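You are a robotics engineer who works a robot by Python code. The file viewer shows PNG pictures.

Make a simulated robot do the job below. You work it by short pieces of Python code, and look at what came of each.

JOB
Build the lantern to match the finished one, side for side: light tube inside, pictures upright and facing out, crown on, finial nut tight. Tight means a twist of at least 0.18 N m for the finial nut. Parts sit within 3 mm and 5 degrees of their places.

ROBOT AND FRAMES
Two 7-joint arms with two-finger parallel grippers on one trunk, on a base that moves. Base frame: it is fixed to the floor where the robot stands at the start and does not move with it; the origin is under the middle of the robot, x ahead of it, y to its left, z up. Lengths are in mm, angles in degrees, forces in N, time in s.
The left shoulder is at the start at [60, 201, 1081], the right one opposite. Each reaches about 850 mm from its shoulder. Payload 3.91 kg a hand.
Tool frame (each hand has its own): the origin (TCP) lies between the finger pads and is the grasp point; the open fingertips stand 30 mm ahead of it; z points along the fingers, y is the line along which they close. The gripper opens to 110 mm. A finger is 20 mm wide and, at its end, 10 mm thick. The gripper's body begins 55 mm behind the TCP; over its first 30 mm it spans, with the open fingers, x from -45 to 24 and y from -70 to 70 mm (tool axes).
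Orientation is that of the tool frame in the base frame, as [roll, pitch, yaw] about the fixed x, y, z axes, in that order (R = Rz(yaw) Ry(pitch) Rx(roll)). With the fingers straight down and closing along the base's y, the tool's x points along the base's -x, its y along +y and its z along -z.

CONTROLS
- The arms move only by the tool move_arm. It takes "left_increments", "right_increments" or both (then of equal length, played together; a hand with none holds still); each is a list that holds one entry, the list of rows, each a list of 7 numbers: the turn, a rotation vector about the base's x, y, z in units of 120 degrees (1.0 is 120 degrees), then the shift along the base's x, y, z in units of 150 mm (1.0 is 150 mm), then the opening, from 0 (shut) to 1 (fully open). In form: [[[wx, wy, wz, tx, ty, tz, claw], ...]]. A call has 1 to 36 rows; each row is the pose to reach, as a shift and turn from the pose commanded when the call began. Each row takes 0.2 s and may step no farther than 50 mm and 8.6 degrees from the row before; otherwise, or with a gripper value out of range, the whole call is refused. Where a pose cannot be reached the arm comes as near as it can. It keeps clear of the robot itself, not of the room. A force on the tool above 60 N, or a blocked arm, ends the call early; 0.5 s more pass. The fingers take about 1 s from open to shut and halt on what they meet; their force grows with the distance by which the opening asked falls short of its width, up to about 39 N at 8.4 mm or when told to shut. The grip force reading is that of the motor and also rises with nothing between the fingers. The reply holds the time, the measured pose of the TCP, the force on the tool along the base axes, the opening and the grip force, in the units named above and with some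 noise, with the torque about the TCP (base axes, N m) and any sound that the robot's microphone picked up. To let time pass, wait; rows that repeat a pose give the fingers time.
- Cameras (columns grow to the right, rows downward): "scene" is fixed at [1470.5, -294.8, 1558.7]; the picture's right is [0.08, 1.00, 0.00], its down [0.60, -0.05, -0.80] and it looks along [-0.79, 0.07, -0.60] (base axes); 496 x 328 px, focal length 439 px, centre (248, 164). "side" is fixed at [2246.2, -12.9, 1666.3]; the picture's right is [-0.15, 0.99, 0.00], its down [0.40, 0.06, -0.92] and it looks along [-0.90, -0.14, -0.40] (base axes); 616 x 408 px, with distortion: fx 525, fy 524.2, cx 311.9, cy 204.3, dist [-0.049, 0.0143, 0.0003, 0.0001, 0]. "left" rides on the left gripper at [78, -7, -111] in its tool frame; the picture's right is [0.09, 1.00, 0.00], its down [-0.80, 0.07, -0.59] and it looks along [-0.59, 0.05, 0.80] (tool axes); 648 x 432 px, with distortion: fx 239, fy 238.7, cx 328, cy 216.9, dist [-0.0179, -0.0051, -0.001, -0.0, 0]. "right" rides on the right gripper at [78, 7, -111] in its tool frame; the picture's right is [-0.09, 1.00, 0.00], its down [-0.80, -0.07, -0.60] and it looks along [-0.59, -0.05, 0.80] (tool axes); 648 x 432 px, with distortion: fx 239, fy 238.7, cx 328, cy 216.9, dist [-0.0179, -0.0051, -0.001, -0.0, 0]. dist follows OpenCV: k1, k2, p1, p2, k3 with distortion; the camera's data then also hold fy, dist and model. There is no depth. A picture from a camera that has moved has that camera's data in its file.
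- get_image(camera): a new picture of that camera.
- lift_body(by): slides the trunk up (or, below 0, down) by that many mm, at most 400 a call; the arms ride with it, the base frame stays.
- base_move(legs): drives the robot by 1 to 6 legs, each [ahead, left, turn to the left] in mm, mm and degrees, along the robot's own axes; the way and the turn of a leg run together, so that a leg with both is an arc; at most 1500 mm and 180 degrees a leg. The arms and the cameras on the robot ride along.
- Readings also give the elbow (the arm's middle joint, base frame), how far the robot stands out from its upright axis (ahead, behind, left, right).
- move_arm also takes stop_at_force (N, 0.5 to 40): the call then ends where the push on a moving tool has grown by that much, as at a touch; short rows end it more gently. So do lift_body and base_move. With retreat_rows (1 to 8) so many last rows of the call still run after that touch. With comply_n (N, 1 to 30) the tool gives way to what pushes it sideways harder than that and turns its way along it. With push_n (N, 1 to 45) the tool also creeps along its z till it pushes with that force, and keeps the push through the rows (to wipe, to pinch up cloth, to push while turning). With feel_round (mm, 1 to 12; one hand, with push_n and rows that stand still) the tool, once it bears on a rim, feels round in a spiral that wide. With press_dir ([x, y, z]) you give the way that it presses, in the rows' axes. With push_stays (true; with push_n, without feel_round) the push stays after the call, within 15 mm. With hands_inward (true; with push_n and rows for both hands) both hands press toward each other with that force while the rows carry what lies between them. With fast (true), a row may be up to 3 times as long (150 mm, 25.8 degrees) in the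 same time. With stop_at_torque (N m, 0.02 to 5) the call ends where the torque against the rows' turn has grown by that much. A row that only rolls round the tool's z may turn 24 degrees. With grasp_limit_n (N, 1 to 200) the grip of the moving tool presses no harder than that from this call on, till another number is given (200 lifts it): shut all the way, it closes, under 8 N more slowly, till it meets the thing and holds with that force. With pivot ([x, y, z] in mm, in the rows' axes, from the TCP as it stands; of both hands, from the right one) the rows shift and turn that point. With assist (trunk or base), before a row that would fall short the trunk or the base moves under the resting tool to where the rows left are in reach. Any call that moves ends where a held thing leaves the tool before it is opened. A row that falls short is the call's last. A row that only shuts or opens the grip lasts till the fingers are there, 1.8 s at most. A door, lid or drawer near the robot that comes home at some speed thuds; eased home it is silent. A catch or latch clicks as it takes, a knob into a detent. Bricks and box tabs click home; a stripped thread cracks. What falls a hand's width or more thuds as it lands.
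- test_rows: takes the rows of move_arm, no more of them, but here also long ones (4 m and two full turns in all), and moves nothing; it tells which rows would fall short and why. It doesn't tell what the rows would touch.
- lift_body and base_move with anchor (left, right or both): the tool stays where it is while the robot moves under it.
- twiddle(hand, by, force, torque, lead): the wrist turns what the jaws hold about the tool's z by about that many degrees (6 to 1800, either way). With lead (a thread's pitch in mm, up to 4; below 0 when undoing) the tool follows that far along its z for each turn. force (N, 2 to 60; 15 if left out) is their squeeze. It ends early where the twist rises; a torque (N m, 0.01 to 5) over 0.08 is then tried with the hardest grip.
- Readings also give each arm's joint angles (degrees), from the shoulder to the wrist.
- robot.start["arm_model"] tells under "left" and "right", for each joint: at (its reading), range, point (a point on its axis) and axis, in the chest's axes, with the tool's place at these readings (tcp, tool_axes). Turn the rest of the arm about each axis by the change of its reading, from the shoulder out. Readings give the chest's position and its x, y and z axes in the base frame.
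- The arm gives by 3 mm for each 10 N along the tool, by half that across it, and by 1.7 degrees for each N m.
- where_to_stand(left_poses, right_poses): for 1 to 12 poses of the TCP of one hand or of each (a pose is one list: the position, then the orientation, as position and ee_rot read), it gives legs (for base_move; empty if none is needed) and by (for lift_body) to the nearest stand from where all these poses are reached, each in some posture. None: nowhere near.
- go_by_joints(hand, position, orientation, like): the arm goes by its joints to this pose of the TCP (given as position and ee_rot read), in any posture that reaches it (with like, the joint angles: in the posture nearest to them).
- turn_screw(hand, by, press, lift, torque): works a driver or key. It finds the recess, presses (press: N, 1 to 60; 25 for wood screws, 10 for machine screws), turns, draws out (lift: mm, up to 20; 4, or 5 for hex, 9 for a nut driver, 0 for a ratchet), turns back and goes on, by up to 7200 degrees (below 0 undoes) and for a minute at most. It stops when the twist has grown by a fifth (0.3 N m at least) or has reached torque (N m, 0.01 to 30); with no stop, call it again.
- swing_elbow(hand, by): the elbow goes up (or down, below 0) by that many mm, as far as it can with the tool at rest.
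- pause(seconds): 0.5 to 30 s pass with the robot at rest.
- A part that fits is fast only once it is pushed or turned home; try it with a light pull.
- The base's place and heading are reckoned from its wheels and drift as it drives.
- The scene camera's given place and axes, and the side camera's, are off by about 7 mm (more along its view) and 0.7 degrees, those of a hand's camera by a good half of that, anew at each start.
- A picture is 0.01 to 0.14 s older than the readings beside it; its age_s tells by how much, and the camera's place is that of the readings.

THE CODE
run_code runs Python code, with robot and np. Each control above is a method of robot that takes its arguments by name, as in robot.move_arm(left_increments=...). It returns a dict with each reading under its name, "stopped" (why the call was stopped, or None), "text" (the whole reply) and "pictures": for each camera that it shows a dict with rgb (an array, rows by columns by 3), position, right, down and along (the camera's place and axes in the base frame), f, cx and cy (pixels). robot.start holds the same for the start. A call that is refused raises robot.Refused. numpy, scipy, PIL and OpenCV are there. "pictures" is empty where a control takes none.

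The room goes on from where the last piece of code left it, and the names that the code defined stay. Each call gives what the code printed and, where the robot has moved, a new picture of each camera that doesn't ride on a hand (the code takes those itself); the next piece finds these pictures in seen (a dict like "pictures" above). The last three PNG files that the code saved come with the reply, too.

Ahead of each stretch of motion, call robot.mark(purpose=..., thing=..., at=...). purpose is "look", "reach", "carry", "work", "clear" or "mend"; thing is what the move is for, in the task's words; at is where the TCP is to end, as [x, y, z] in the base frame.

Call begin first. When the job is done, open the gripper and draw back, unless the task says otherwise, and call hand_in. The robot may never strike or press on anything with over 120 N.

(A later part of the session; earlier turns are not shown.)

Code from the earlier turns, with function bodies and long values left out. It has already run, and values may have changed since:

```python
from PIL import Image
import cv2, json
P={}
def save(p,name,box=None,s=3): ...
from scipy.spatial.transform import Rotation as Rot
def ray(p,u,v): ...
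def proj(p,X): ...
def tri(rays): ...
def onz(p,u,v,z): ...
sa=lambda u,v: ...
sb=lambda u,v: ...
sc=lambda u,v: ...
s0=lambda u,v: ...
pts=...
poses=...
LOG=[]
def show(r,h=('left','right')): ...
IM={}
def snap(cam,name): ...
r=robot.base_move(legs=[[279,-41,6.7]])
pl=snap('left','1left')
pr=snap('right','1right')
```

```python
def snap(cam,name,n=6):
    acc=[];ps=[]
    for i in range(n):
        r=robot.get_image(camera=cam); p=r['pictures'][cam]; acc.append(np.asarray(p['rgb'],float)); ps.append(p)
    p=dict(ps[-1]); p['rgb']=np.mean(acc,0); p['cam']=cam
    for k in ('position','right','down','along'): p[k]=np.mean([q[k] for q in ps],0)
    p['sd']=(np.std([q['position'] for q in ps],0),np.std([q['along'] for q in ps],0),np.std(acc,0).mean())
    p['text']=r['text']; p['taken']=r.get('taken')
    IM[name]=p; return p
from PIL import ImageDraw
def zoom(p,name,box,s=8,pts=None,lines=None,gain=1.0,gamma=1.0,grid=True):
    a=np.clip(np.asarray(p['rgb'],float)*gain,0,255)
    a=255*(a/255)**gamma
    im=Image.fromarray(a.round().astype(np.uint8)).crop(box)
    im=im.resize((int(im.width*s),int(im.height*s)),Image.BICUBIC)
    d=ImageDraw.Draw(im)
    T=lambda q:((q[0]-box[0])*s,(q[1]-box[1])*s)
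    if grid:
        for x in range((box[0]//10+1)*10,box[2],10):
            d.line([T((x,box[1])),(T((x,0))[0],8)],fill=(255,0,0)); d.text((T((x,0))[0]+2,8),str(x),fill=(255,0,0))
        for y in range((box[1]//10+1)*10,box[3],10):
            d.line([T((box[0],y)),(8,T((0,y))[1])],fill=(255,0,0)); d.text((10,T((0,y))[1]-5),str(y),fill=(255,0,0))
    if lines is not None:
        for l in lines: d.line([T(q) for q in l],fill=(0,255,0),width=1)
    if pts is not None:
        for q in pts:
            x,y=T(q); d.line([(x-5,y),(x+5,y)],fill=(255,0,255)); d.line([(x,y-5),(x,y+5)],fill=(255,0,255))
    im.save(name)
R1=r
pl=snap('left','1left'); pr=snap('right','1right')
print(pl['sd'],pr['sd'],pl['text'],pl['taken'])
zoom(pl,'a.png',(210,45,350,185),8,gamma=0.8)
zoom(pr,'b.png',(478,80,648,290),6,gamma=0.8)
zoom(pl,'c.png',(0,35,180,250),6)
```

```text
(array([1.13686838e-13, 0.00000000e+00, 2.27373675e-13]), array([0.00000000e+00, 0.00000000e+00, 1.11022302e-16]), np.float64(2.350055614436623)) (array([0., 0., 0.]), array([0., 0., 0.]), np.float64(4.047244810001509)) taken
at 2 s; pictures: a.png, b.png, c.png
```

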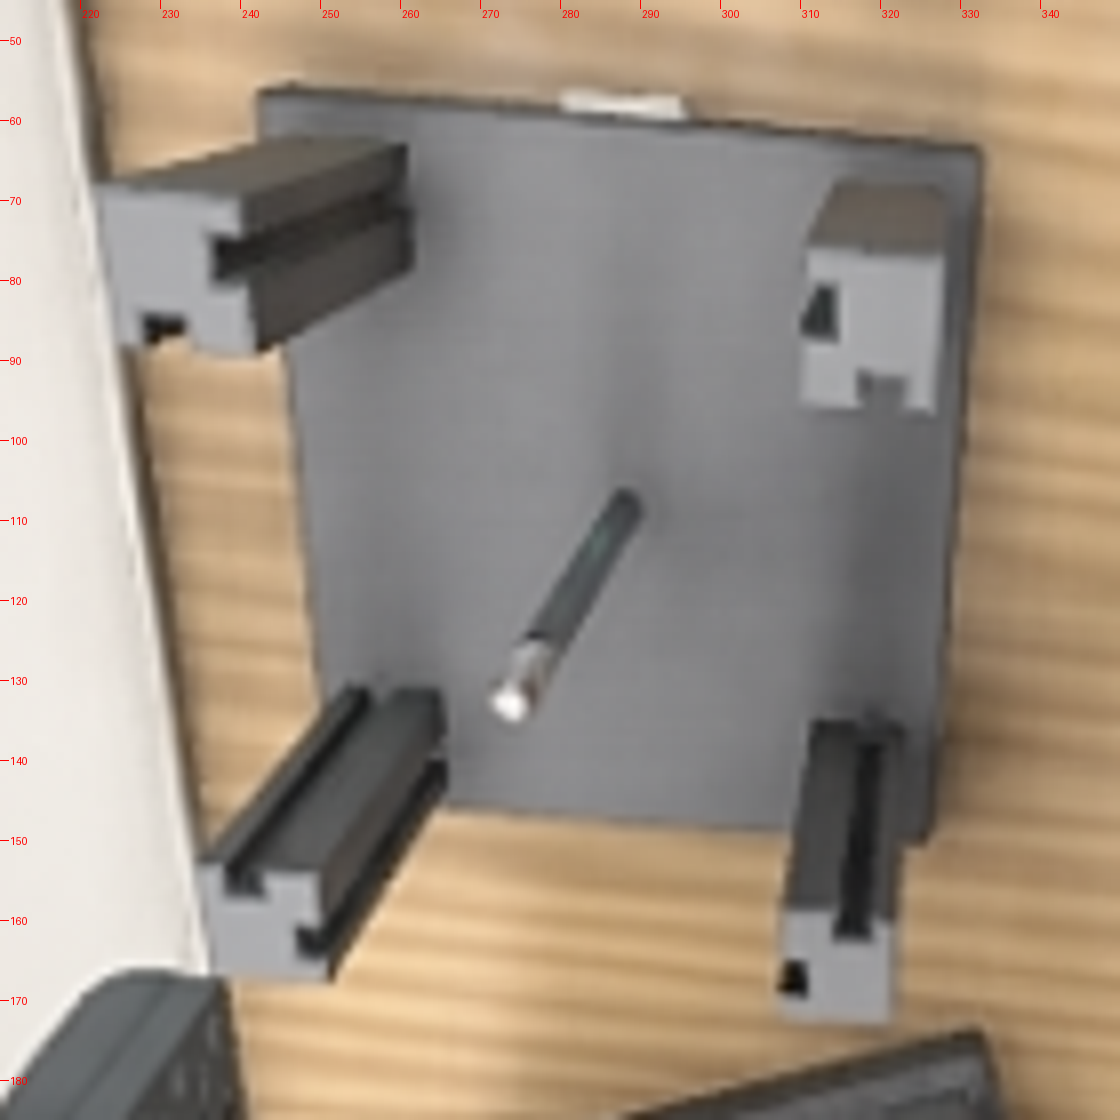

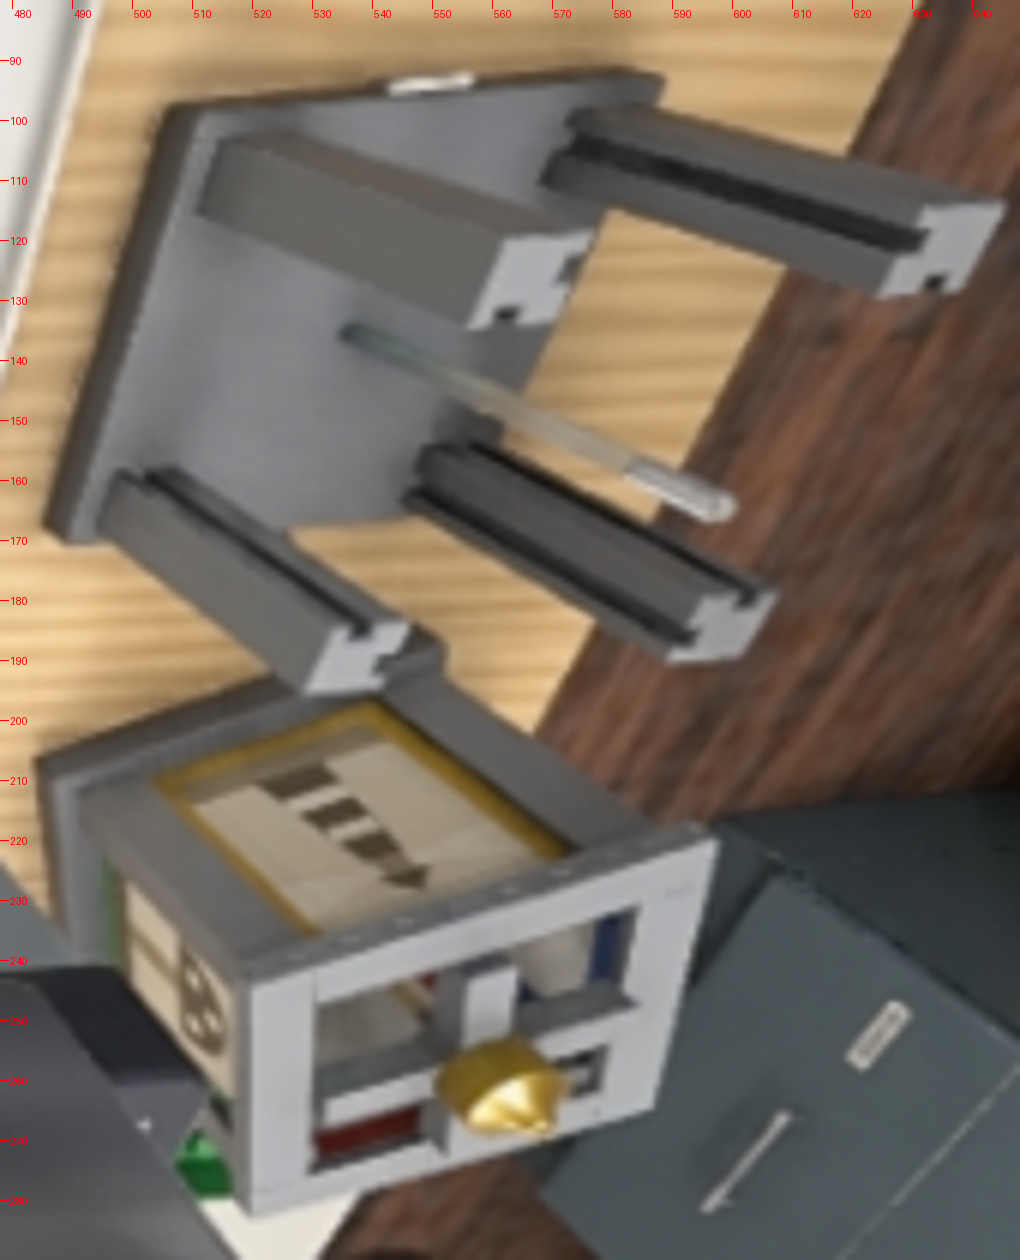

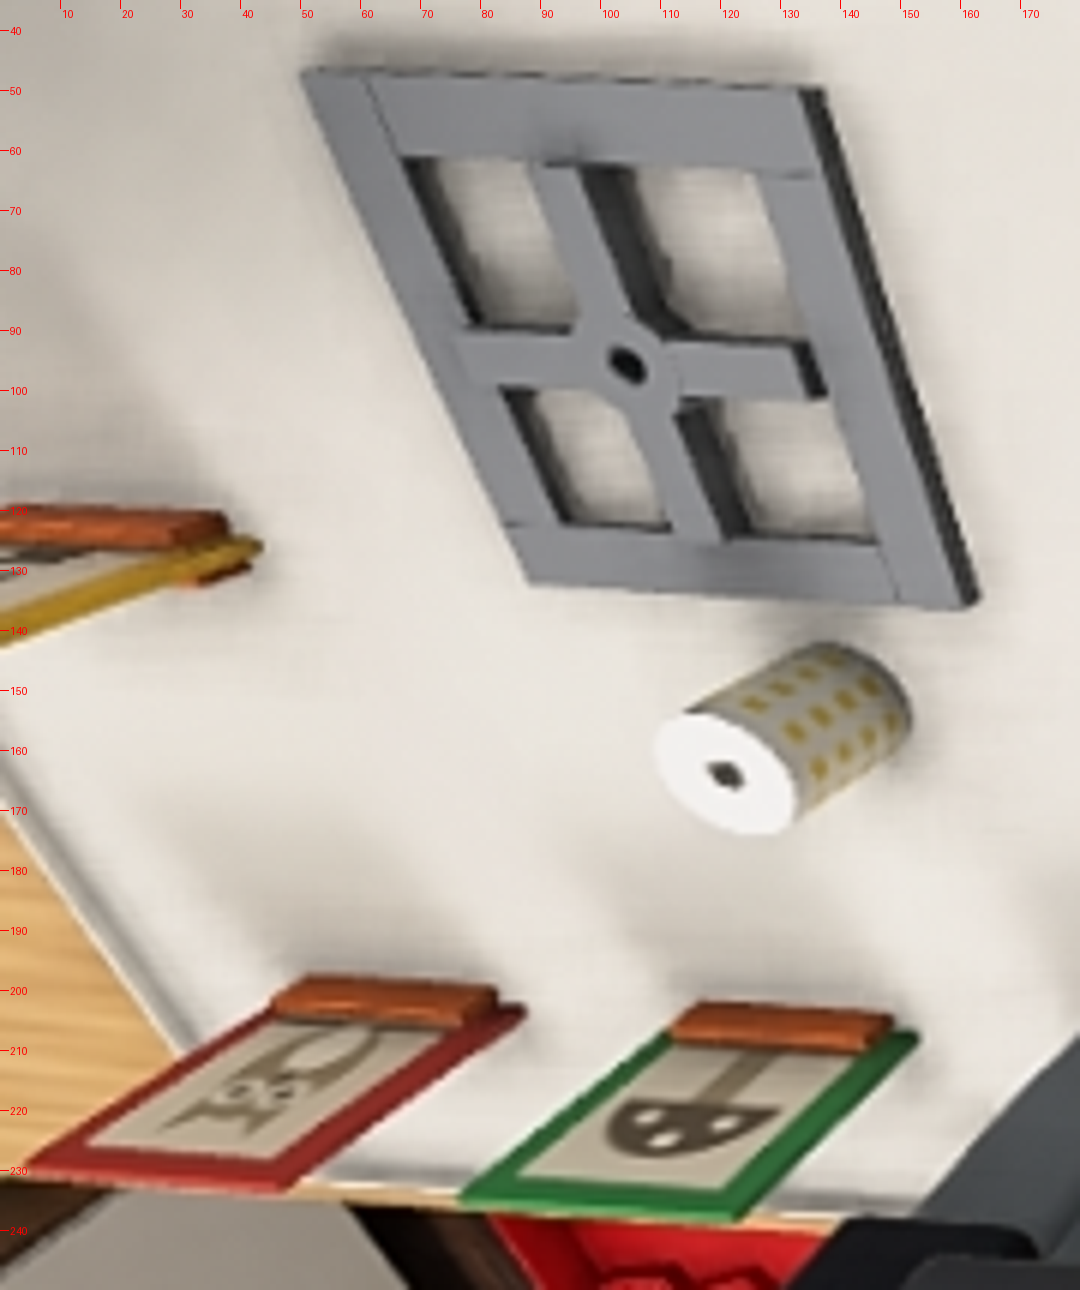

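```python
import time
La=lambda u,v:(210+u/8,45+v/8); Rb=lambda u,v:(478+u/6,80+v/6); Lc=lambda u,v:(u/6,35+v/6)
# key: (sx,sy,xo,yo)
obsL={(-1,-1,1,1):(97,185),(-1,-1,1,0):(242,198),(-1,-1,0,0):(256,354),(-1,-1,0,1):(118,347),
(-1,1,1,0):(807,248),(-1,1,1,1):(945,255),(-1,1,0,1):(936,414),(-1,1,0,0):(801,405),
(1,-1,0,1):(198,862),(1,-1,0,0):(318,872),(1,-1,1,0):(332,982),(1,-1,1,1):(210,976),
(1,1,0,0):(782,912),(1,1,0,1):(893,920),(1,1,1,1):(889,1023),(1,1,1,0):(778,1020),'rt':(510,703),'rb':(628,503),'b--':(258,96),'b-+':(982,155)}
obsR={(-1,-1,1,1):(503,237),(-1,-1,1,0):(593,229),(-1,-1,0,0):(557,322),(-1,-1,0,1):(468,330),
(-1,1,1,0):(922,207),(-1,1,1,1):(1006,202),(-1,1,0,1):(960,292),(-1,1,0,0):(876,298),
(1,-1,0,1):(330,627),(1,-1,0,0):(408,621),(1,-1,1,0):(382,688),(1,-1,1,1):(304,694),
(1,1,0,0):(702,597),(1,1,0,1):(777,592),(1,1,1,1):(742,656),(1,1,1,0):(667,661),'rt':(718,506),'rb':(352,332),'b--':(200,112),'b-+':(665,78)}
for k in obsL:
    X,e=tri([ray(pl,*La(*obsL[k])),ray(pr,*Rb(*obsR[k]))]); print(k,X.round(1),np.round(e,1))
zoom(pr,'a.png',(330,100,440,265),8)
zoom(pr,'b.png',(200,160,380,265),8)
```

```text
(-1, -1, 1, 1) [656.5  34.8 960.8] [0.4 0.4]
(-1, -1, 1, 0) [654.2  52.3 960.7] [0.6 0.6]
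(-1, -1, 0, 0) [671.5  54.5 962.2] [0.4 0.4]
(-1, -1, 0, 1) [674.2  37.1 961.9] [0.5 0.5]
(-1, 1, 1, 0) [645.9 121.4 959. ] [0.5 0.5]
(-1, 1, 1, 1) [643.2 138.4 959.9] [0.4 0.4]
(-1, 1, 0, 1) [661.  141.  960.4] [0.5 0.5]
(-1, 1, 0, 0) [663.6 123.6 959.7] [0.5 0.5]
(1, -1, 0, 1) [742.3  45.8 960.9] [0.9 0.9]
(1, -1, 0, 0) [740.2  63.4 960.9] [0.9 0.9]
(1, -1, 1, 0) [757.2  66.1 962. ] [0.9 0.9]
(1, -1, 1, 1) [759.5  47.8 962.4] [1.2 1.2]
(1, 1, 0, 0) [732.4 132.2 959.8] [1.3 1.3]
(1, 1, 0, 1) [729.9 148.8 960.6] [1.2 1.2]
(1, 1, 1, 1) [746.4 151.4 961.3] [1.3 1.3]
(1, 1, 1, 0) [749.3 134.4 960.6] [1.8 1.8]
rt [701.7  92.9 981.6] [1.3 1.3]
rb [701.2  93.3 871.8] [0.3 0.3]
b-- [651.9  28.3 870.3] [0.9 0.9]
b-+ [637.4 143.3 868.2] [0.2 0.2]
at 2 s; pictures: a.png, b.png
```

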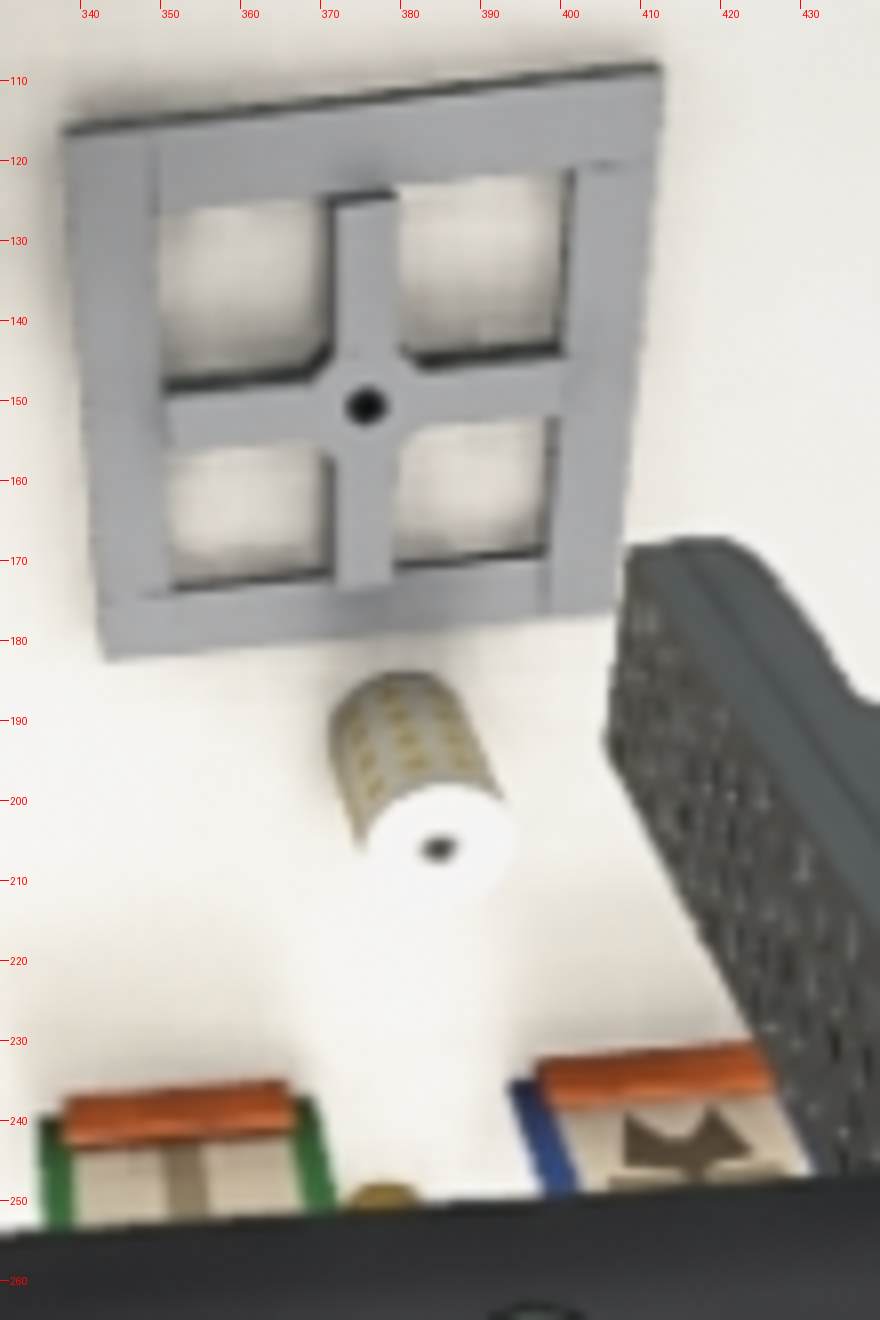

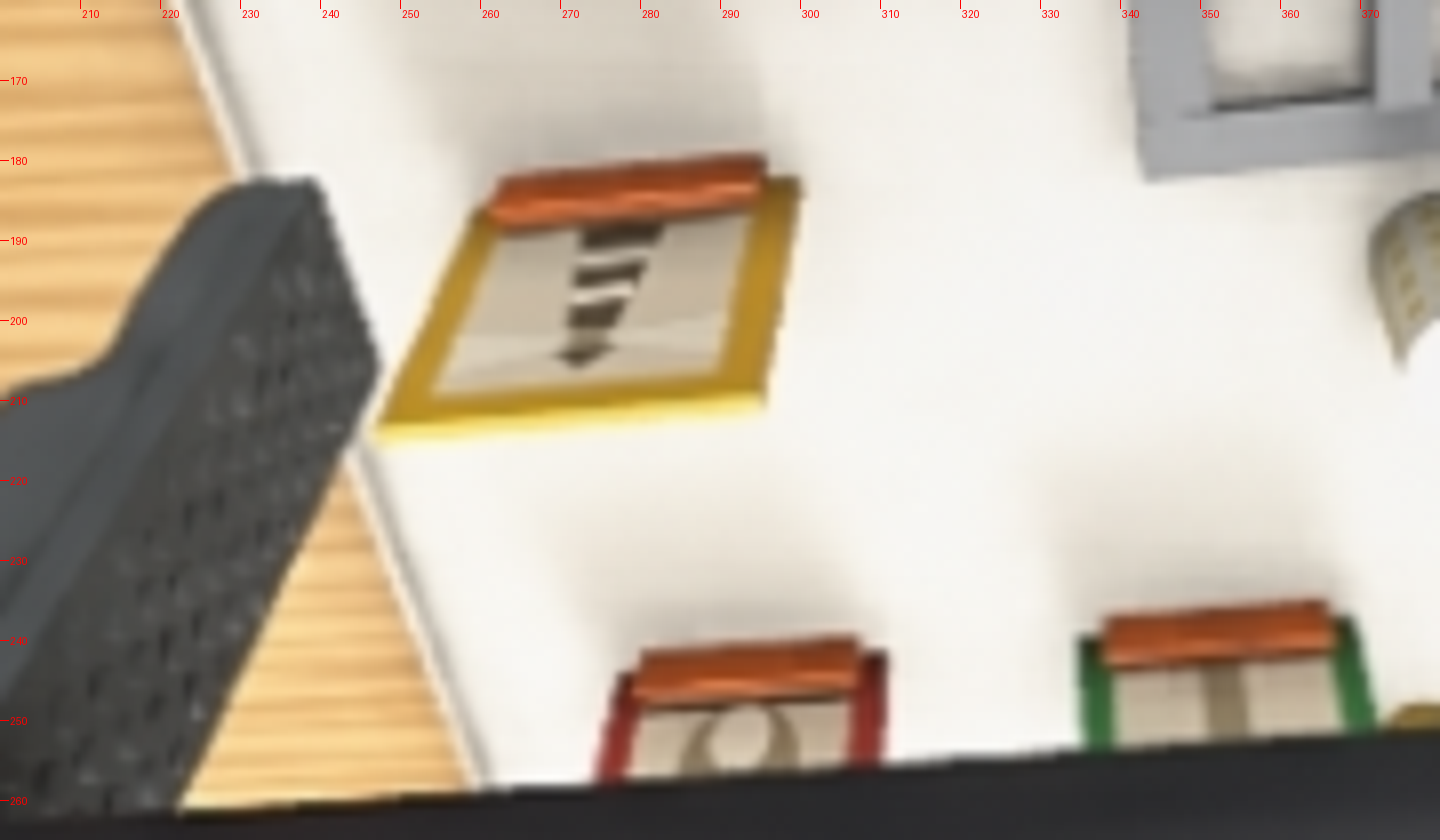

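```python
Ra=lambda u,v:(330+u/8,100+v/8); Rb2=lambda u,v:(200+u/8,160+v/8)
pp={'tubetop':(Lc(726,775),Ra(438,849)),'crownhole':(Lc(627,366),Ra(366,406)),'cr--':(Lc(300,73),Ra(62,138)),'cr-+':(Lc(798,91),Ra(664,74)),'cr++':(Lc(958,608),Ra(618,610)),'cr+-':(Lc(528,582),Ra(102,661)),
'yelBR':(Lc(258,538),Rb2(800,180)),'redBR':(Lc(525,1007),Rb2(887,650)),'grnBR':(Lc(917,1034),Rb2(1353,617)),'redH':(Lc(497,988),Rb2(858,637)),'grnH':(Lc(893,1015),Rb2(1326,600))}
for k,(a,b) in pp.items():
    X,e=tri([ray(pl,*a),ray(pr,*b)]); print(k,X.round(1),np.round(e,1))
def Rm(e): return Rot.from_euler('xyz',e,degrees=True).as_matrix()
ST=R1
def pose(h): return np.array(ST[h+'_position'],float),Rm(ST[h+'_ee_rot'])
for h,p in (('left',pl),('right',pr)):
    t,Rr=pose(h)
    print(h,'cam in tool',(Rr.T@(p['position']-t)).round(2),(Rr.T@np.stack([p['right'],p['down'],p['along']],1)).round(4))
    print(proj(p,[t+Rr@np.array(q) for q in [(10,55,30),(10,-55,30),(-10,55,30),(-10,-55,30)]]).round(1))
zoom(pr,'a.png',(160,160,300,275),8,gamma=0.6)
zoom(pr,'b.png',(380,155,520,270),8,gamma=0.6)
```

```text
tubetop [ 817.2 -136.2  910.5] [0.9 0.9]
crownhole [ 733.9 -158.4  876.8] [0.6 0.6]
cr-- [ 686.2 -221.2  869.3] [0.2 0.2]
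cr-+ [ 671.6 -110.9  868.7] [0.2 0.2]
cr++ [780.4 -95.7 870.9] [1.1 1.1]
cr+- [ 796.  -206.6  869.9] [0.5 0.5]
yelBR [ 800.9 -282.7  863.5] [0.1 0.1]
redBR [ 945.5 -265.3  861.9] [1.2 1.2]
grnBR [ 929.5 -141.1  862.5] [1.2 1.2]
redH [ 941.1 -273.   861. ] [0.6 0.6]
grnH [ 925.3 -148.6  860.5] [1.1 1.1]
left cam in tool [  76.86   -6.36 -109.96] [[ 0.0881 -0.8005 -0.5927]
 [ 0.9961  0.0702  0.0534]
 [-0.0012 -0.5952  0.8036]]
[[412.5 177.8]
 [241.1 164. ]
 [404.  203.4]
 [244.8 191.5]]
right cam in tool [  77.69    8.89 -109.7 ] [[-8.580e-02 -8.012e-01 -5.922e-01]
 [ 9.963e-01 -6.840e-02 -5.180e-02]
 [ 9.000e-04 -5.945e-01  8.041e-01]]
[[410.4 166.1]
 [239.7 179.5]
 [407.  193.4]
 [248.3 204.9]]
at 2 s; pictures: a.png, b.png
```

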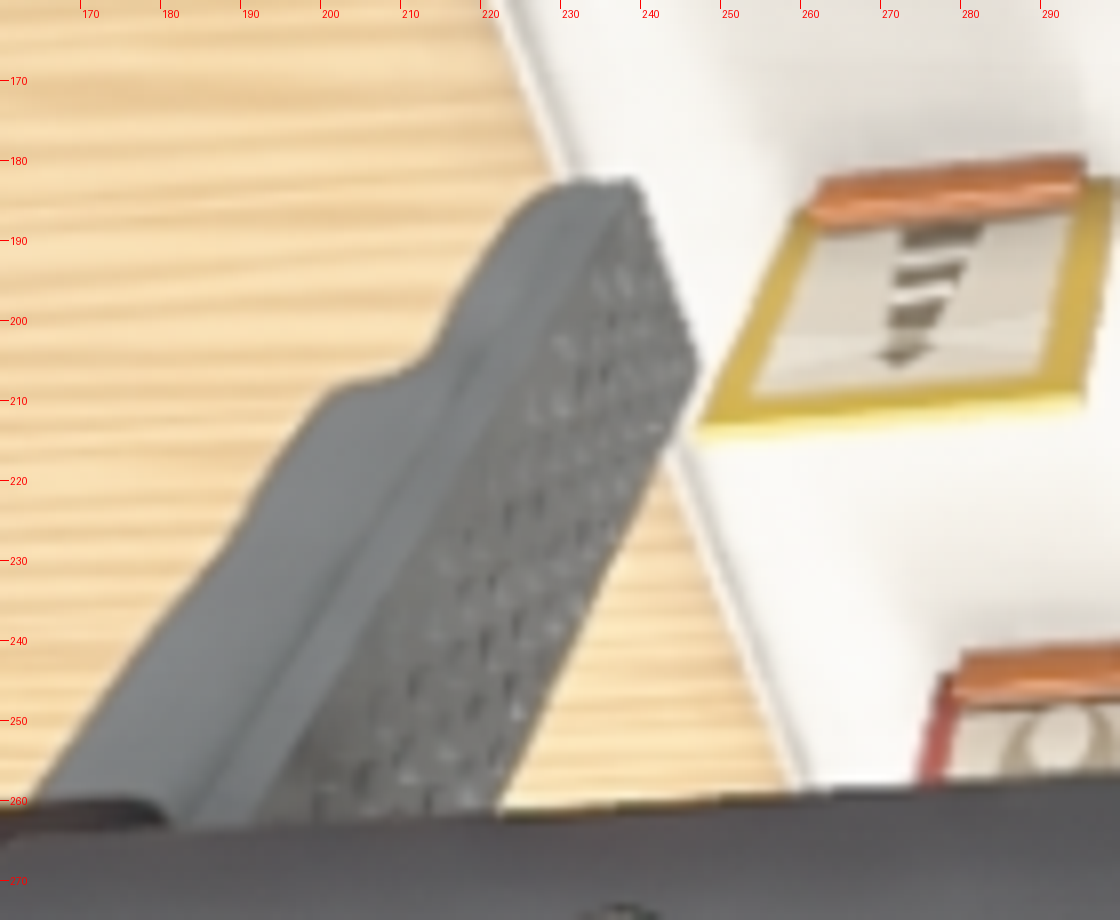

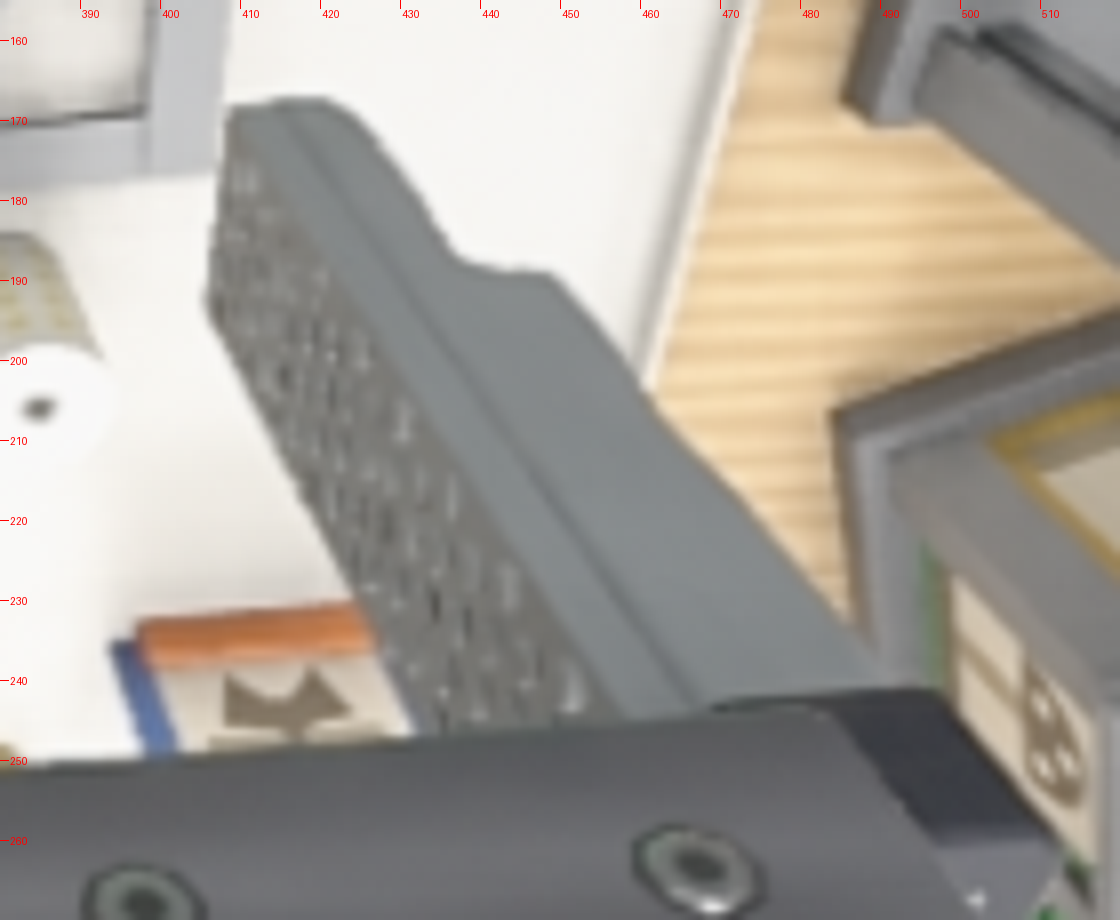

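```python
from scipy.ndimage import gaussian_filter1d
from scipy.spatial.transform import Slerp
def camR(p): 
    M=np.stack([p['right'],p['down'],p['along']],1); U,_,Vt=np.linalg.svd(M); return U@Vt
CT={}
for h in ('left','right'):
    t=np.array(robot.start[h+'_position']);Rr=Rm(robot.start[h+'_ee_rot']);p=P[h]
    CT[h]=(Rr.T@(p['position']-t),Rr.T@camR(p)); print(h,CT[h][0].round(2),CT[h][1].round(4))
def toolpose(p):
    c,Rc=CT[p['cam']]; Rr=camR(p)@Rc.T; return np.array(p['position'])-Rr@c,Rr
def eul(R): return Rot.from_matrix(R).as_euler('xyz',degrees=True)
for p in (pl,pr): t,Rr=toolpose(p); print(t.round(1),eul(Rr).round(2))
def cur(h):
    p=dict(robot.get_image(camera=h)['pictures'][h],cam=h); return toolpose(p)
def down(yaw): return Rm([180,0,yaw])
def Rz(a): return Rot.from_euler('z',a,degrees=True).as_matrix()
def Rx(a): return Rot.from_euler('x',a,degrees=True).as_matrix()
def Ry(a): return Rot.from_euler('y',a,degrees=True).as_matrix()
GR={'left':1.0,'right':1.0}
def dense(start,wps,v,w,blend):
    # wps: (pos,R,grip); returns dense samples in units of rows
    ps=[start[0]];Rs=[start[1]];gs=[start[2]]
    for q in wps: ps.append(np.array(q[0],float));Rs.append(q[1]);gs.append(q[2])
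    L=[0]
    for i in range(1,len(ps)):
        a=np.degrees(Rot.from_matrix(Rs[i]@Rs[i-1].T).magnitude())
        L.append(L[-1]+max(np.linalg.norm(ps[i]-ps[i-1])/v,a/w,1e-3))
    s=np.linspace(0,L[-1],400)
    X=np.stack([np.interp(s,L,np.array(ps)[:,k]) for k in range(3)],1)
    if blend>0 and len(ps)>2:
        sg=blend/(s[1]-s[0]); n=399
        Xe=np.vstack([2*X[0]-X[n:0:-1],X,2*X[-1]-X[-2::-1]])
        X=gaussian_filter1d(Xe,sg,axis=0)[n:n+400]
    return s,X,Slerp(L,Rot.from_matrix(Rs)),np.interp(s,L,gs)
def rows_for(start,wps,v=40,w=8,blend=0.5,n=None,ramp=1.5):
    s,X,sl,g=dense(start,wps,v,w,blend); T=s[-1]
    if n is None: n=max(1,int(np.ceil(T+min(ramp,T))))
    tt=np.linspace(0,n,1001); ra=min(ramp,n/2)
    vel=np.clip(np.minimum(tt,n-tt)/ra,0,1) if ra>0 else np.ones_like(tt)
    c=np.concatenate([[0],np.cumsum((vel[1:]+vel[:-1])/2)]); c=c/c[-1]*T
    out=[]
    for i in range(1,n+1):
        u=min(np.interp(i,tt,c),T)
        x=np.array([np.interp(u,s,X[:,k]) for k in range(3)])
        rv=Rot.from_matrix(sl(u).as_matrix()@start[1].T).as_rotvec(degrees=True)
        out.append([*(rv/120),*((x-start[0])/150),float(np.clip(np.interp(u,s,g),0,1))])
    return [[float(a) for a in r] for r in out]
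def plan(left=None,right=None,**k):
    W={h:w for h,w in (('left',left),('right',right)) if w}
    S={h:(*cur(h),GR[h]) for h in W}
    rows={h:rows_for(S[h],W[h],**k) for h in W}
    n=max(len(r) for r in rows.values()); k2=dict(k,n=n)
    return {h+'_increments':[rows_for(S[h],W[h],**k2)] for h in W}
def go(a,**kw):
    global ST
    r=robot.move_arm(**a,**kw); ST=r
    for h in ('left','right'):
        if h+'_increments' in a: GR[h]=a[h+'_increments'][0][-1][6]
    show(r,[h for h in ('left','right') if h+'_increments' in a])
    for k in r:
        if 'sound' in k or 'mean' in k: print(k,r[k])
    LOG.append(r)
    return r
FC=np.array([701.5,93,0]); FY=7.3
def F(x,y,z): return FC+Rz(FY)@np.array([x,y,0])+np.array([0,0,z])
RL=Rz(FY)@Rx(-75)@down(270); print(RL.round(2))
A=plan(left=[(F(0,160,950),RL,1.0)],right=[([800,-147,1050],down(187),0.6)])
print(len(A['left_increments'][0])); print(robot.test_rows(**A)['text'])
```

```text
left [  78.11   -6.6  -110.64] [[ 0.0892 -0.8018 -0.5909]
 [ 0.996   0.0732  0.051 ]
 [ 0.0024 -0.5931  0.8052]]
right [  78.33    8.43 -110.21] [[-8.790e-02 -8.008e-01 -5.924e-01]
 [ 9.961e-01 -7.080e-02 -5.220e-02]
 [-1.000e-04 -5.947e-01  8.040e-01]]
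[ 692.6  148.5 1124. ] [ 1.7989e+02  3.0000e-02 -1.7326e+02]
[ 673.3 -237.4 1134.6] [-1.7994e+02 -2.0000e-02 -1.7328e+02]
[[ 0.03 -0.99  0.12]
 [-0.26 -0.13 -0.96]
 [ 0.97 -0.   -0.26]]
16
every row is in reach
at 2 s; pictures: scene, side
```

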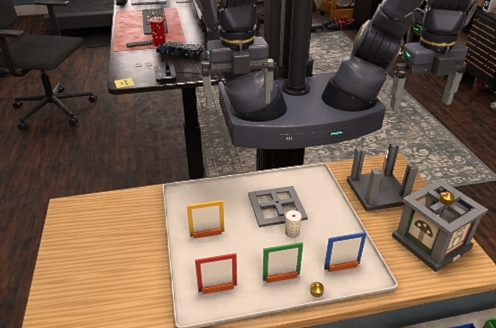

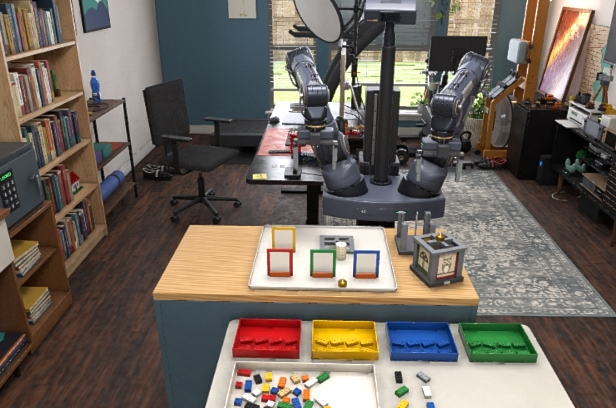

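```python
t0,R0=cur('left')
Rmid=Slerp([0,1],Rot.from_matrix([R0,RL]))(0.55).as_matrix()
A=plan(left=[(F(0,145,1060),Rmid,1.0),(F(0,165,950),RL,1.0)],right=[([800,-147,1050],down(187),0.6)],blend=1.5)
print(len(A['left_increments'][0]),robot.test_rows(**A)['text'])
robot.mark(purpose='reach',thing='light tube',at=[817,-136,924])
r=go(A)
pl=snap('left','2left'); pr=snap('right','2right')
for p in (pl,pr): t,Rr=toolpose(p); print(t.round(1),eul(Rr).round(2))
zoom(pl,'a.png',(0,0,648,300),2.2); zoom(pr,'b.png',(0,0,648,300),2.2)
```

```text
16 every row is in reach
t 7.3 stopped None
left [677.9, 255.5, 951.4] [-179.7, -75.1, -83.0] F [0.4, 0.1, -0.3] T [0.01, 0.01, 0.0] w 110.1 g 0.0 q [25.0, 44.3, -12.0, 95.6, 49.8, 86.4, 28.7]
right [798.5, -146.6, 1051.7] [180.0, 0.1, -173.1] F [-0.6, -0.9, -0.4] T [0.01, 0.0, 0.01] w 65.9 g 0.1 q [0.1, 29.7, 14.9, 86.9, -28.4, 71.3, 24.0]
[678.  257.7 951.9] [-179.54  -74.94  -83.36]
[ 798.6 -146.1 1051.8] [-1.7996e+02  9.0000e-02 -1.7307e+02]
at 7 s; pictures: scene, side, a.png, b.png
```

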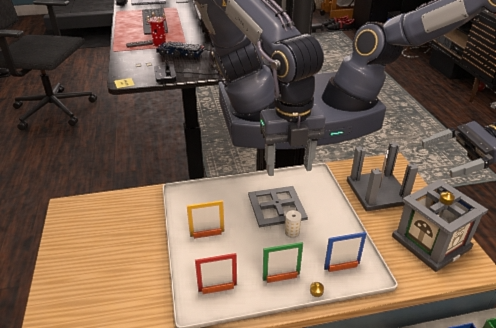

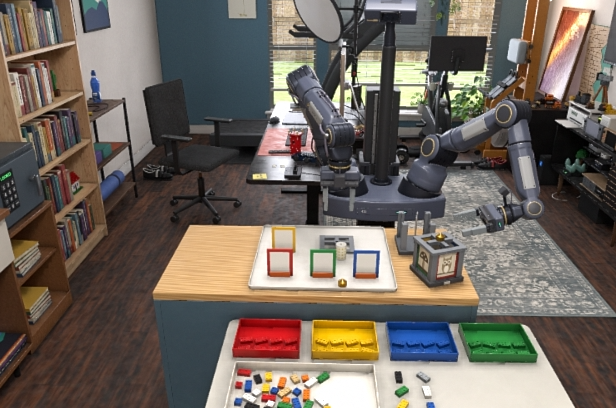

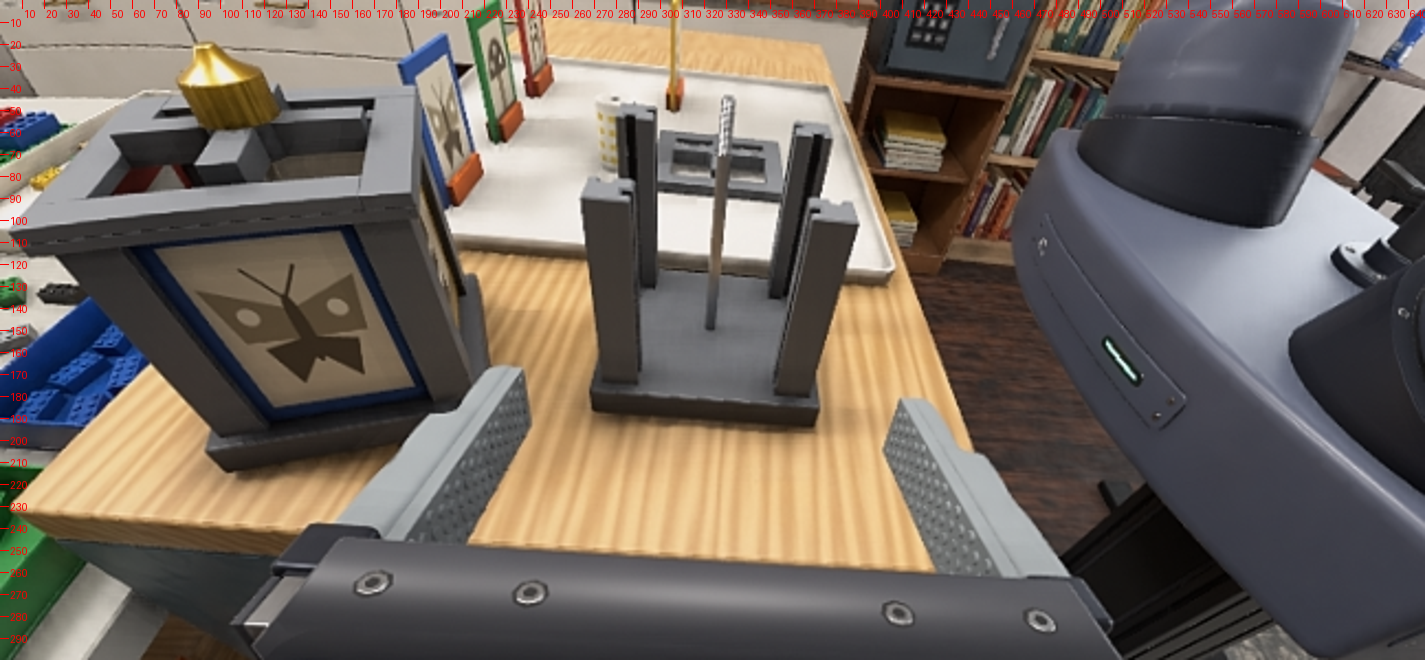

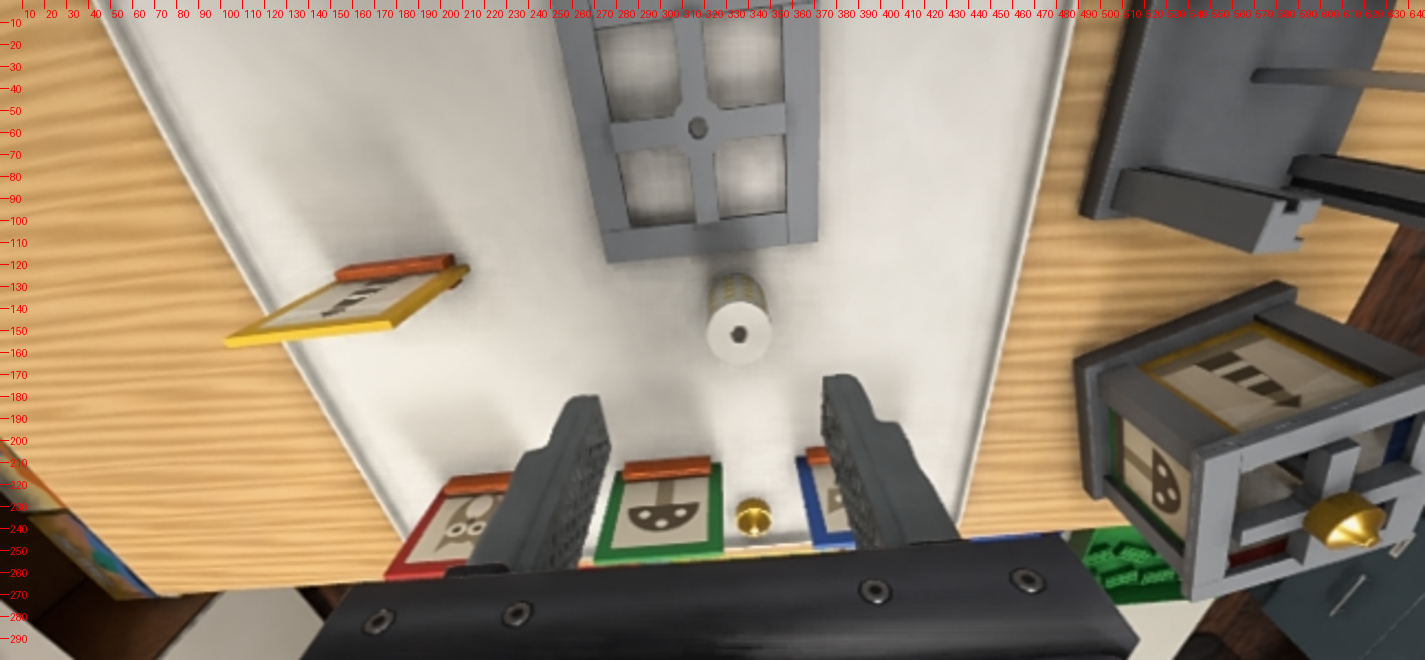

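```python
from scipy.ndimage import map_coordinates, gaussian_filter
from scipy.optimize import least_squares
IM['1left']['w']=110;IM['1right']['w']=110;IM['2left']['w']=110;IM['2right']['w']=66
PAR=dict(fx=701.5,fy=93,fyaw=7.3,z0=858,zb=870.5,zp=960.7,a=52,b=34.5,hb=58,zr=981.5,rr=2.5,
 cx=733.7,cy=-158.5,cyaw=7.5,ch=56,cw=38,czr=870,czb=864,czs=877,cs=6,
 tx=817.2,ty=-136.2,tz=910.5,tr=15.5,th=7/2,zt=860,
 pw=38.2,ph=88,pt=2.2,pb=9)
for n,(x,y) in dict(yel=(807.5,-320.5),red=(952,-303),grn=(936.5,-179),blu=(920,-53)).items():
    PAR.update({n+'x':x,n+'y':y,n+'z':861.,n+'yaw':7.3,n+'lean':0.,n+'roll':0.})
for h in 'lr':
    for k in ('tx','ty','tz','rx','ry','rz'): PAR[h+'_'+k]=0.
def ccam(p,Q):
    h=p['cam'][0]; t,Rr=toolpose(p); c,Rc=CT[p['cam']]; n=p.get('name','')
    dv=np.array([Q.get(n+'_'+k,0.) for k in ('tx','ty','tz')]); dr=np.array([Q.get(n+'_'+k,0.) for k in ('rx','ry','rz')])
    pos=t+dv+Rr@(c+np.array([Q[h+'_tx'],Q[h+'_ty'],Q[h+'_tz']]))
    M=Rot.from_rotvec(dr,degrees=True).as_matrix()@Rr@Rot.from_rotvec([Q[h+'_rx'],Q[h+'_ry'],Q[h+'_rz']],degrees=True).as_matrix()@Rc
    q={k:p[k] for k in ('f','fy','cx','cy','dist','rgb','cam')}; q.update(position=pos,right=M[:,0],down=M[:,1],along=M[:,2]); return q
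for n in IM: IM[n]['name']=n
def boxedges(lo,hi):
    E=[]
    for ax in range(3):
        o=[k for k in range(3) if k!=ax]
        for i in (0,1):
            for j in (0,1):
                a=np.zeros(3);b=np.zeros(3);a[ax]=lo[ax];b[ax]=hi[ax]
                a[o[0]]=b[o[0]]=(lo,hi)[i][o[0]];a[o[1]]=b[o[1]]=(lo,hi)[j][o[1]];E.append((a,b))
    return E
def rectedges(hx,hy,z): 
    c=[(-hx,-hy,z),(hx,-hy,z),(hx,hy,z),(-hx,hy,z)]; return [(c[i],c[(i+1)%4]) for i in range(4)]
def circ(r,z,n=16):
    r=r*2/(1+np.cos(np.pi/n))
    c=[(r*np.cos(2*np.pi*i/n),r*np.sin(2*np.pi*i/n),z) for i in range(n)]; return [(c[i],c[(i+1)%n]) for i in range(n)]
def sil(o,R,cp,r,z0,z1):
    d=R.T@(cp-o); D=np.hypot(d[0],d[1]); a=np.arctan2(d[1],d[0]); b=np.arccos(min(r/D,1))
    return [((r*np.cos(a+s*b),r*np.sin(a+s*b),z0),(r*np.cos(a+s*b),r*np.sin(a+s*b),z1)) for s in(-1,1)]
def m_frame(Q,cp,n='f'):
    o=np.array([Q[n+'x'],Q[n+'y'],0]);R=Rz(Q[n+'yaw']);a,b,hb=Q['a'],Q['b'],Q['hb']
    B=[((-hb,-hb,Q['z0']),(hb,hb,Q['zb']))];E=boxedges(*B[0])
    for sx in(-1,1):
        for sy in(-1,1):
            lo=(min(sx*a,sx*b),min(sy*a,sy*b),Q['zb']);hi=(max(sx*a,sx*b),max(sy*a,sy*b),Q['zp']);B.append((lo,hi))
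            for x,y in((a,a),(a,b),(b,a),(b,b)):E.append(((sx*x,sy*y,Q['zb']),(sx*x,sy*y,Q['zp'])))
            for z in (Q['zp'],Q['zb']):
                E+=[((sx*a,sy*a,z),(sx*a,sy*b,z)),((sx*a,sy*a,z),(sx*b,sy*a,z))]
    E+=sil(o,R,cp,Q['rr'],Q['zb'],Q['zr']-22)
    B.append(((-1.7,-1.7,Q['zb']),(1.7,1.7,Q['zr'])))
    return o,R,B,E
def m_crown(Q,cp,n='c'):
    o=np.array([Q[n+'x'],Q[n+'y'],Q.get(n+'dz',0)]);R=Rz(Q[n+'yaw']);h,w,s=Q['ch'],Q['cw'],Q['cs']
    B=[((-h,-h,Q['czb']),(-w,h,Q['czr'])),((w,-h,Q['czb']),(h,h,Q['czr'])),((-h,-h,Q['czb']),(h,-w,Q['czr'])),((-h,w,Q['czb']),(h,h,Q['czr'])),((-w,-s,Q['czb']),(w,s,Q['czs'])),((-s,-w,Q['czb']),(s,w,Q['czs']))]
    E=rectedges(h,h,Q['czr'])+rectedges(h,h,Q['czb'])
    for sg in(-1,1):
        for sh in(-1,1):
            E+=[((sg*w,sh*(s+2),Q['czr']),(sg*w,sh*w,Q['czr'])),((sh*(s+2),sg*w,Q['czr']),(sh*w,sg*w,Q['czr'])),((sg*s,sh*12,Q['czs']),(sg*s,sh*(w-6),Q['czs'])),((sh*12,sg*s,Q['czs']),(sh*(w-6),sg*s,Q['czs']))]
    return o,R,B,E
def m_tube(Q,cp,n='t'):
    o=np.array([Q[n+'x'],Q[n+'y'],Q[n+'z']]);R=np.eye(3);r=Q['tr']
    return o,R,[((-r*.7,-r*.7,-50),(r*.7,r*.7,0)),((-r*.9,-r*.4,-50),(r*.9,r*.4,0)),((-r*.4,-r*.9,-50),(r*.4,r*.9,0))],circ(r,0)+circ(Q['th'],0,8)+sil(o,R,cp,r,-48,0)
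def m_panel(Q,cp,n,holder=True):
    o=np.array([Q[n+'x'],Q[n+'y'],Q[n+'z']]);R=Rz(Q[n+'yaw'])@Ry(Q[n+'lean'])@Rx(Q[n+'roll'])
    lo=(-Q['pt'],-Q['pw'],0);hi=(Q['pt'],Q['pw'],Q['ph'])
    B=[(lo,hi)]
    if holder: B.append(((-9,-32,-1),(9,32,14)))
    return o,R,B,boxedges(lo,hi)
def m_fin(Q,cp): return np.array([875,154,0.]),Rz(26),[((-60,-60,858),(60,60,978))],[]
OBJ={'frame':m_frame,'crown':m_crown,'tube':m_tube,'fin':m_fin}
for n in('yel','red','grn','blu'): OBJ[n]=(lambda n:lambda Q,cp:m_panel(Q,cp,n))(n)
def hidden(cp,X,boxes,eps=0.25):
    H=np.zeros(len(X),bool)
    for o,R,lo,hi in boxes:
        a=R.T@(cp-o); d=(X-cp)@R; d=np.where(abs(d)<1e-9,1e-9,d)
        t1=(np.array(lo)+eps-a)/d;t2=(np.array(hi)-eps-a)/d
        tn=np.minimum(t1,t2).max(1);tf=np.maximum(t1,t2).min(1)
        H|=(tn<tf)&(tn<1)&(tf>0)
    return H
def handboxes(t,Rr,w):
    return [(t,Rr,(-13,w/2-2,-56),(13,w/2+24,32)),(t,Rr,(-13,-w/2-24,-56),(13,-w/2+2,32)),(t,Rr,(-48,-76,-160),(27,76,-53))]
def world(Q,cp,objs):
    B=[];E={}
    for k,f in objs.items():
        o,R,b,e=f(Q,cp);B+=[(o,R,lo,hi) for lo,hi in b]
        if len(e):E[k]=np.array(e,float)@R.T+o
    return B,E
def samples(p,Q,objs,use=None,rng=2.0,minc=6,sep=2.0):
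    q=ccam(p,Q);cp=q['position'];B,E=world(Q,cp,objs);t,Rr=toolpose(p);B+=handboxes(t,Rr,p['w'])+p.get('extra',[])
    S=[]
    for k,e in E.items():
        for i,(a,b) in enumerate(e):
            if min((a-cp)@q['along'],(b-cp)@q['along'])<20: continue
            c=np.array([a-cp,b-cp]); 
            if (np.hypot(c@q['right'],c@q['down'])/(c@q['along'])).max()>2.2: continue
            L=np.linalg.norm(np.diff(proj(q,[a,b]),axis=0))
            m=1.5/max(L,1e-3) if L>8 else 0.5
            for u in np.linspace(m,1-m,max(1,int(L/2)) if L>8 else 1): S.append((k,i,u,a+(b-a)*u,(b-a)/np.linalg.norm(b-a)))
    if not S: return [],None
    X=np.array([s[3] for s in S]);D=np.array([s[4] for s in S]);uv=proj(q,X);T=proj(q,X+D*.3)-uv;T/=np.linalg.norm(T,axis=1)[:,None]+1e-12;N=np.stack([-T[:,1],T[:,0]],1)
    ok=~hidden(cp,X,B)&(uv[:,0]>4)&(uv[:,0]<644)&(uv[:,1]>4)&(uv[:,1]<428)
    ids=np.array([hash((s[0],s[1])) for s in S]); vis=np.where(ok)[0]
    if 'sm' not in p: p['sm']=gaussian_filter(np.asarray(p['rgb'],float),(0.5,0.5,0))
    out=[];ts=np.arange(-rng-.5,rng+.51,.125)
    for j in vis:
        if use is not None and S[j][0] not in use: continue
        dd=uv[vis]-uv[j]
        if ((ids[vis]!=ids[j])&(abs(dd@T[j])<1.2)&(abs(dd@N[j])<sep)&(abs(dd@N[j])>0.3)).any(): continue
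        pr_=0
        for al in(-.7,0,.7):
            pp_=uv[j]+al*T[j]+ts[:,None]*N[j]
            pr_=pr_+np.stack([map_coordinates(p['sm'][...,c],[pp_[:,1]-.5,pp_[:,0]-.5],order=1) for c in range(3)],1)/3
        g=np.linalg.norm(pr_[8:]-pr_[:-8],axis=1)/1.73;tg=ts[4:-4];i=int(np.argmax(g))
        if i==0 or i==len(g)-1 or g[i]<minc: continue
        wv=np.clip(g-0.6*g[i],0,None);l=i;r_=i
        while l>0 and wv[l-1]>0:l-=1
        while r_<len(g)-1 and wv[r_+1]>0:r_+=1
        d=(wv[l:r_+1]@tg[l:r_+1])/wv[l:r_+1].sum()
        out.append((S[j][0],S[j][1],S[j][2],uv[j]+d*N[j],N[j],min(1,g[i]/20)))
    return out,uv[vis]
def fit(views,Q,free,its=(3,2,1.5),pts=(),verbose=True,prior0=None):
    # views: list of (name,objs,use); free: {param:sigma}
    Q=dict(Q);keys=list(free)
    for k in keys:Q.setdefault(k,0.)
    x0=np.array([(prior0 or {}).get(k,Q[k]) for k in keys]);sg=np.array([free[k] for k in keys])
    for rng in its:
        SS=[]
        for n,objs,use in views:
            s,_=samples(IM[n],Q,objs,use,rng);G={}
            for k in set(a[0] for a in s):
                z=[a for a in s if a[0]==k];G[k]=[np.array([a[i] for a in z]) for i in range(1,6)]
            SS.append(G)
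        def res(x,parts=False):
            q=dict(Q);q.update(zip(keys,x));out=[]
            for (n,objs,use),G in zip(views,SS):
                c=ccam(IM[n],q);_,E=world(q,c['position'],{k:objs[k] for k in G})
                for k,(i,u,uv,N,w) in G.items():
                    e=E[k][i];X=e[:,0]+(e[:,1]-e[:,0])*u[:,None];out.append(((n,k),((proj(c,X)-uv)*N).sum(1),w))
            for n,f,uv in pts: out.append(((n,'pt'),(proj(ccam(IM[n],q),f(q))[0]-np.array(uv)),np.ones(2)*2))
            if parts:return out
            r=np.concatenate([a*w for _,a,w in out])/0.25
            r=np.sign(r)*np.sqrt(2*np.log1p(r*r/2))
            return np.concatenate([r*0.5,(x-x0)/sg])
        so=least_squares(res,np.array([Q[k] for k in keys]),x_scale=sg,max_nfev=15,diff_step=None)
        Q.update(zip(keys,map(float,so.x)))
    sd=np.sqrt(np.diag(np.linalg.inv(so.jac.T@so.jac)))
    if verbose:
        print(' '.join('%s/%s:%d,%.2f'%(a[0],a[1],len(r),np.median(abs(r))*1.48) for a,r,w in res(so.x,True)))
        print(', '.join('%s %.2f(%.2f)'%(k,Q[k],s) for k,s in zip(keys,sd)))
    return Q
def overlay(n,Q,objs,name,box,s=4,**k):
    p=IM[n];sm,uv=samples(p,Q,objs,None,1.5)
    zoom(p,name,box,s,**k);im=Image.open(name);d=ImageDraw.Draw(im)
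    for q in uv: x,y=(q[0]-box[0])*s,(q[1]-box[1])*s; d.ellipse([x-1,y-1,x+1,y+1],fill=(0,255,0))
    im.save(name)
overlay('2right',PAR,OBJ,'a.png',(80,0,648,280),2.6)
overlay('2left',PAR,OBJ,'b.png',(170,0,420,210),5)
overlay('1right',PAR,OBJ,'c.png',(230,80,648,270),3.5)
```

```text
at 7 s; pictures: a.png, b.png, c.png
```

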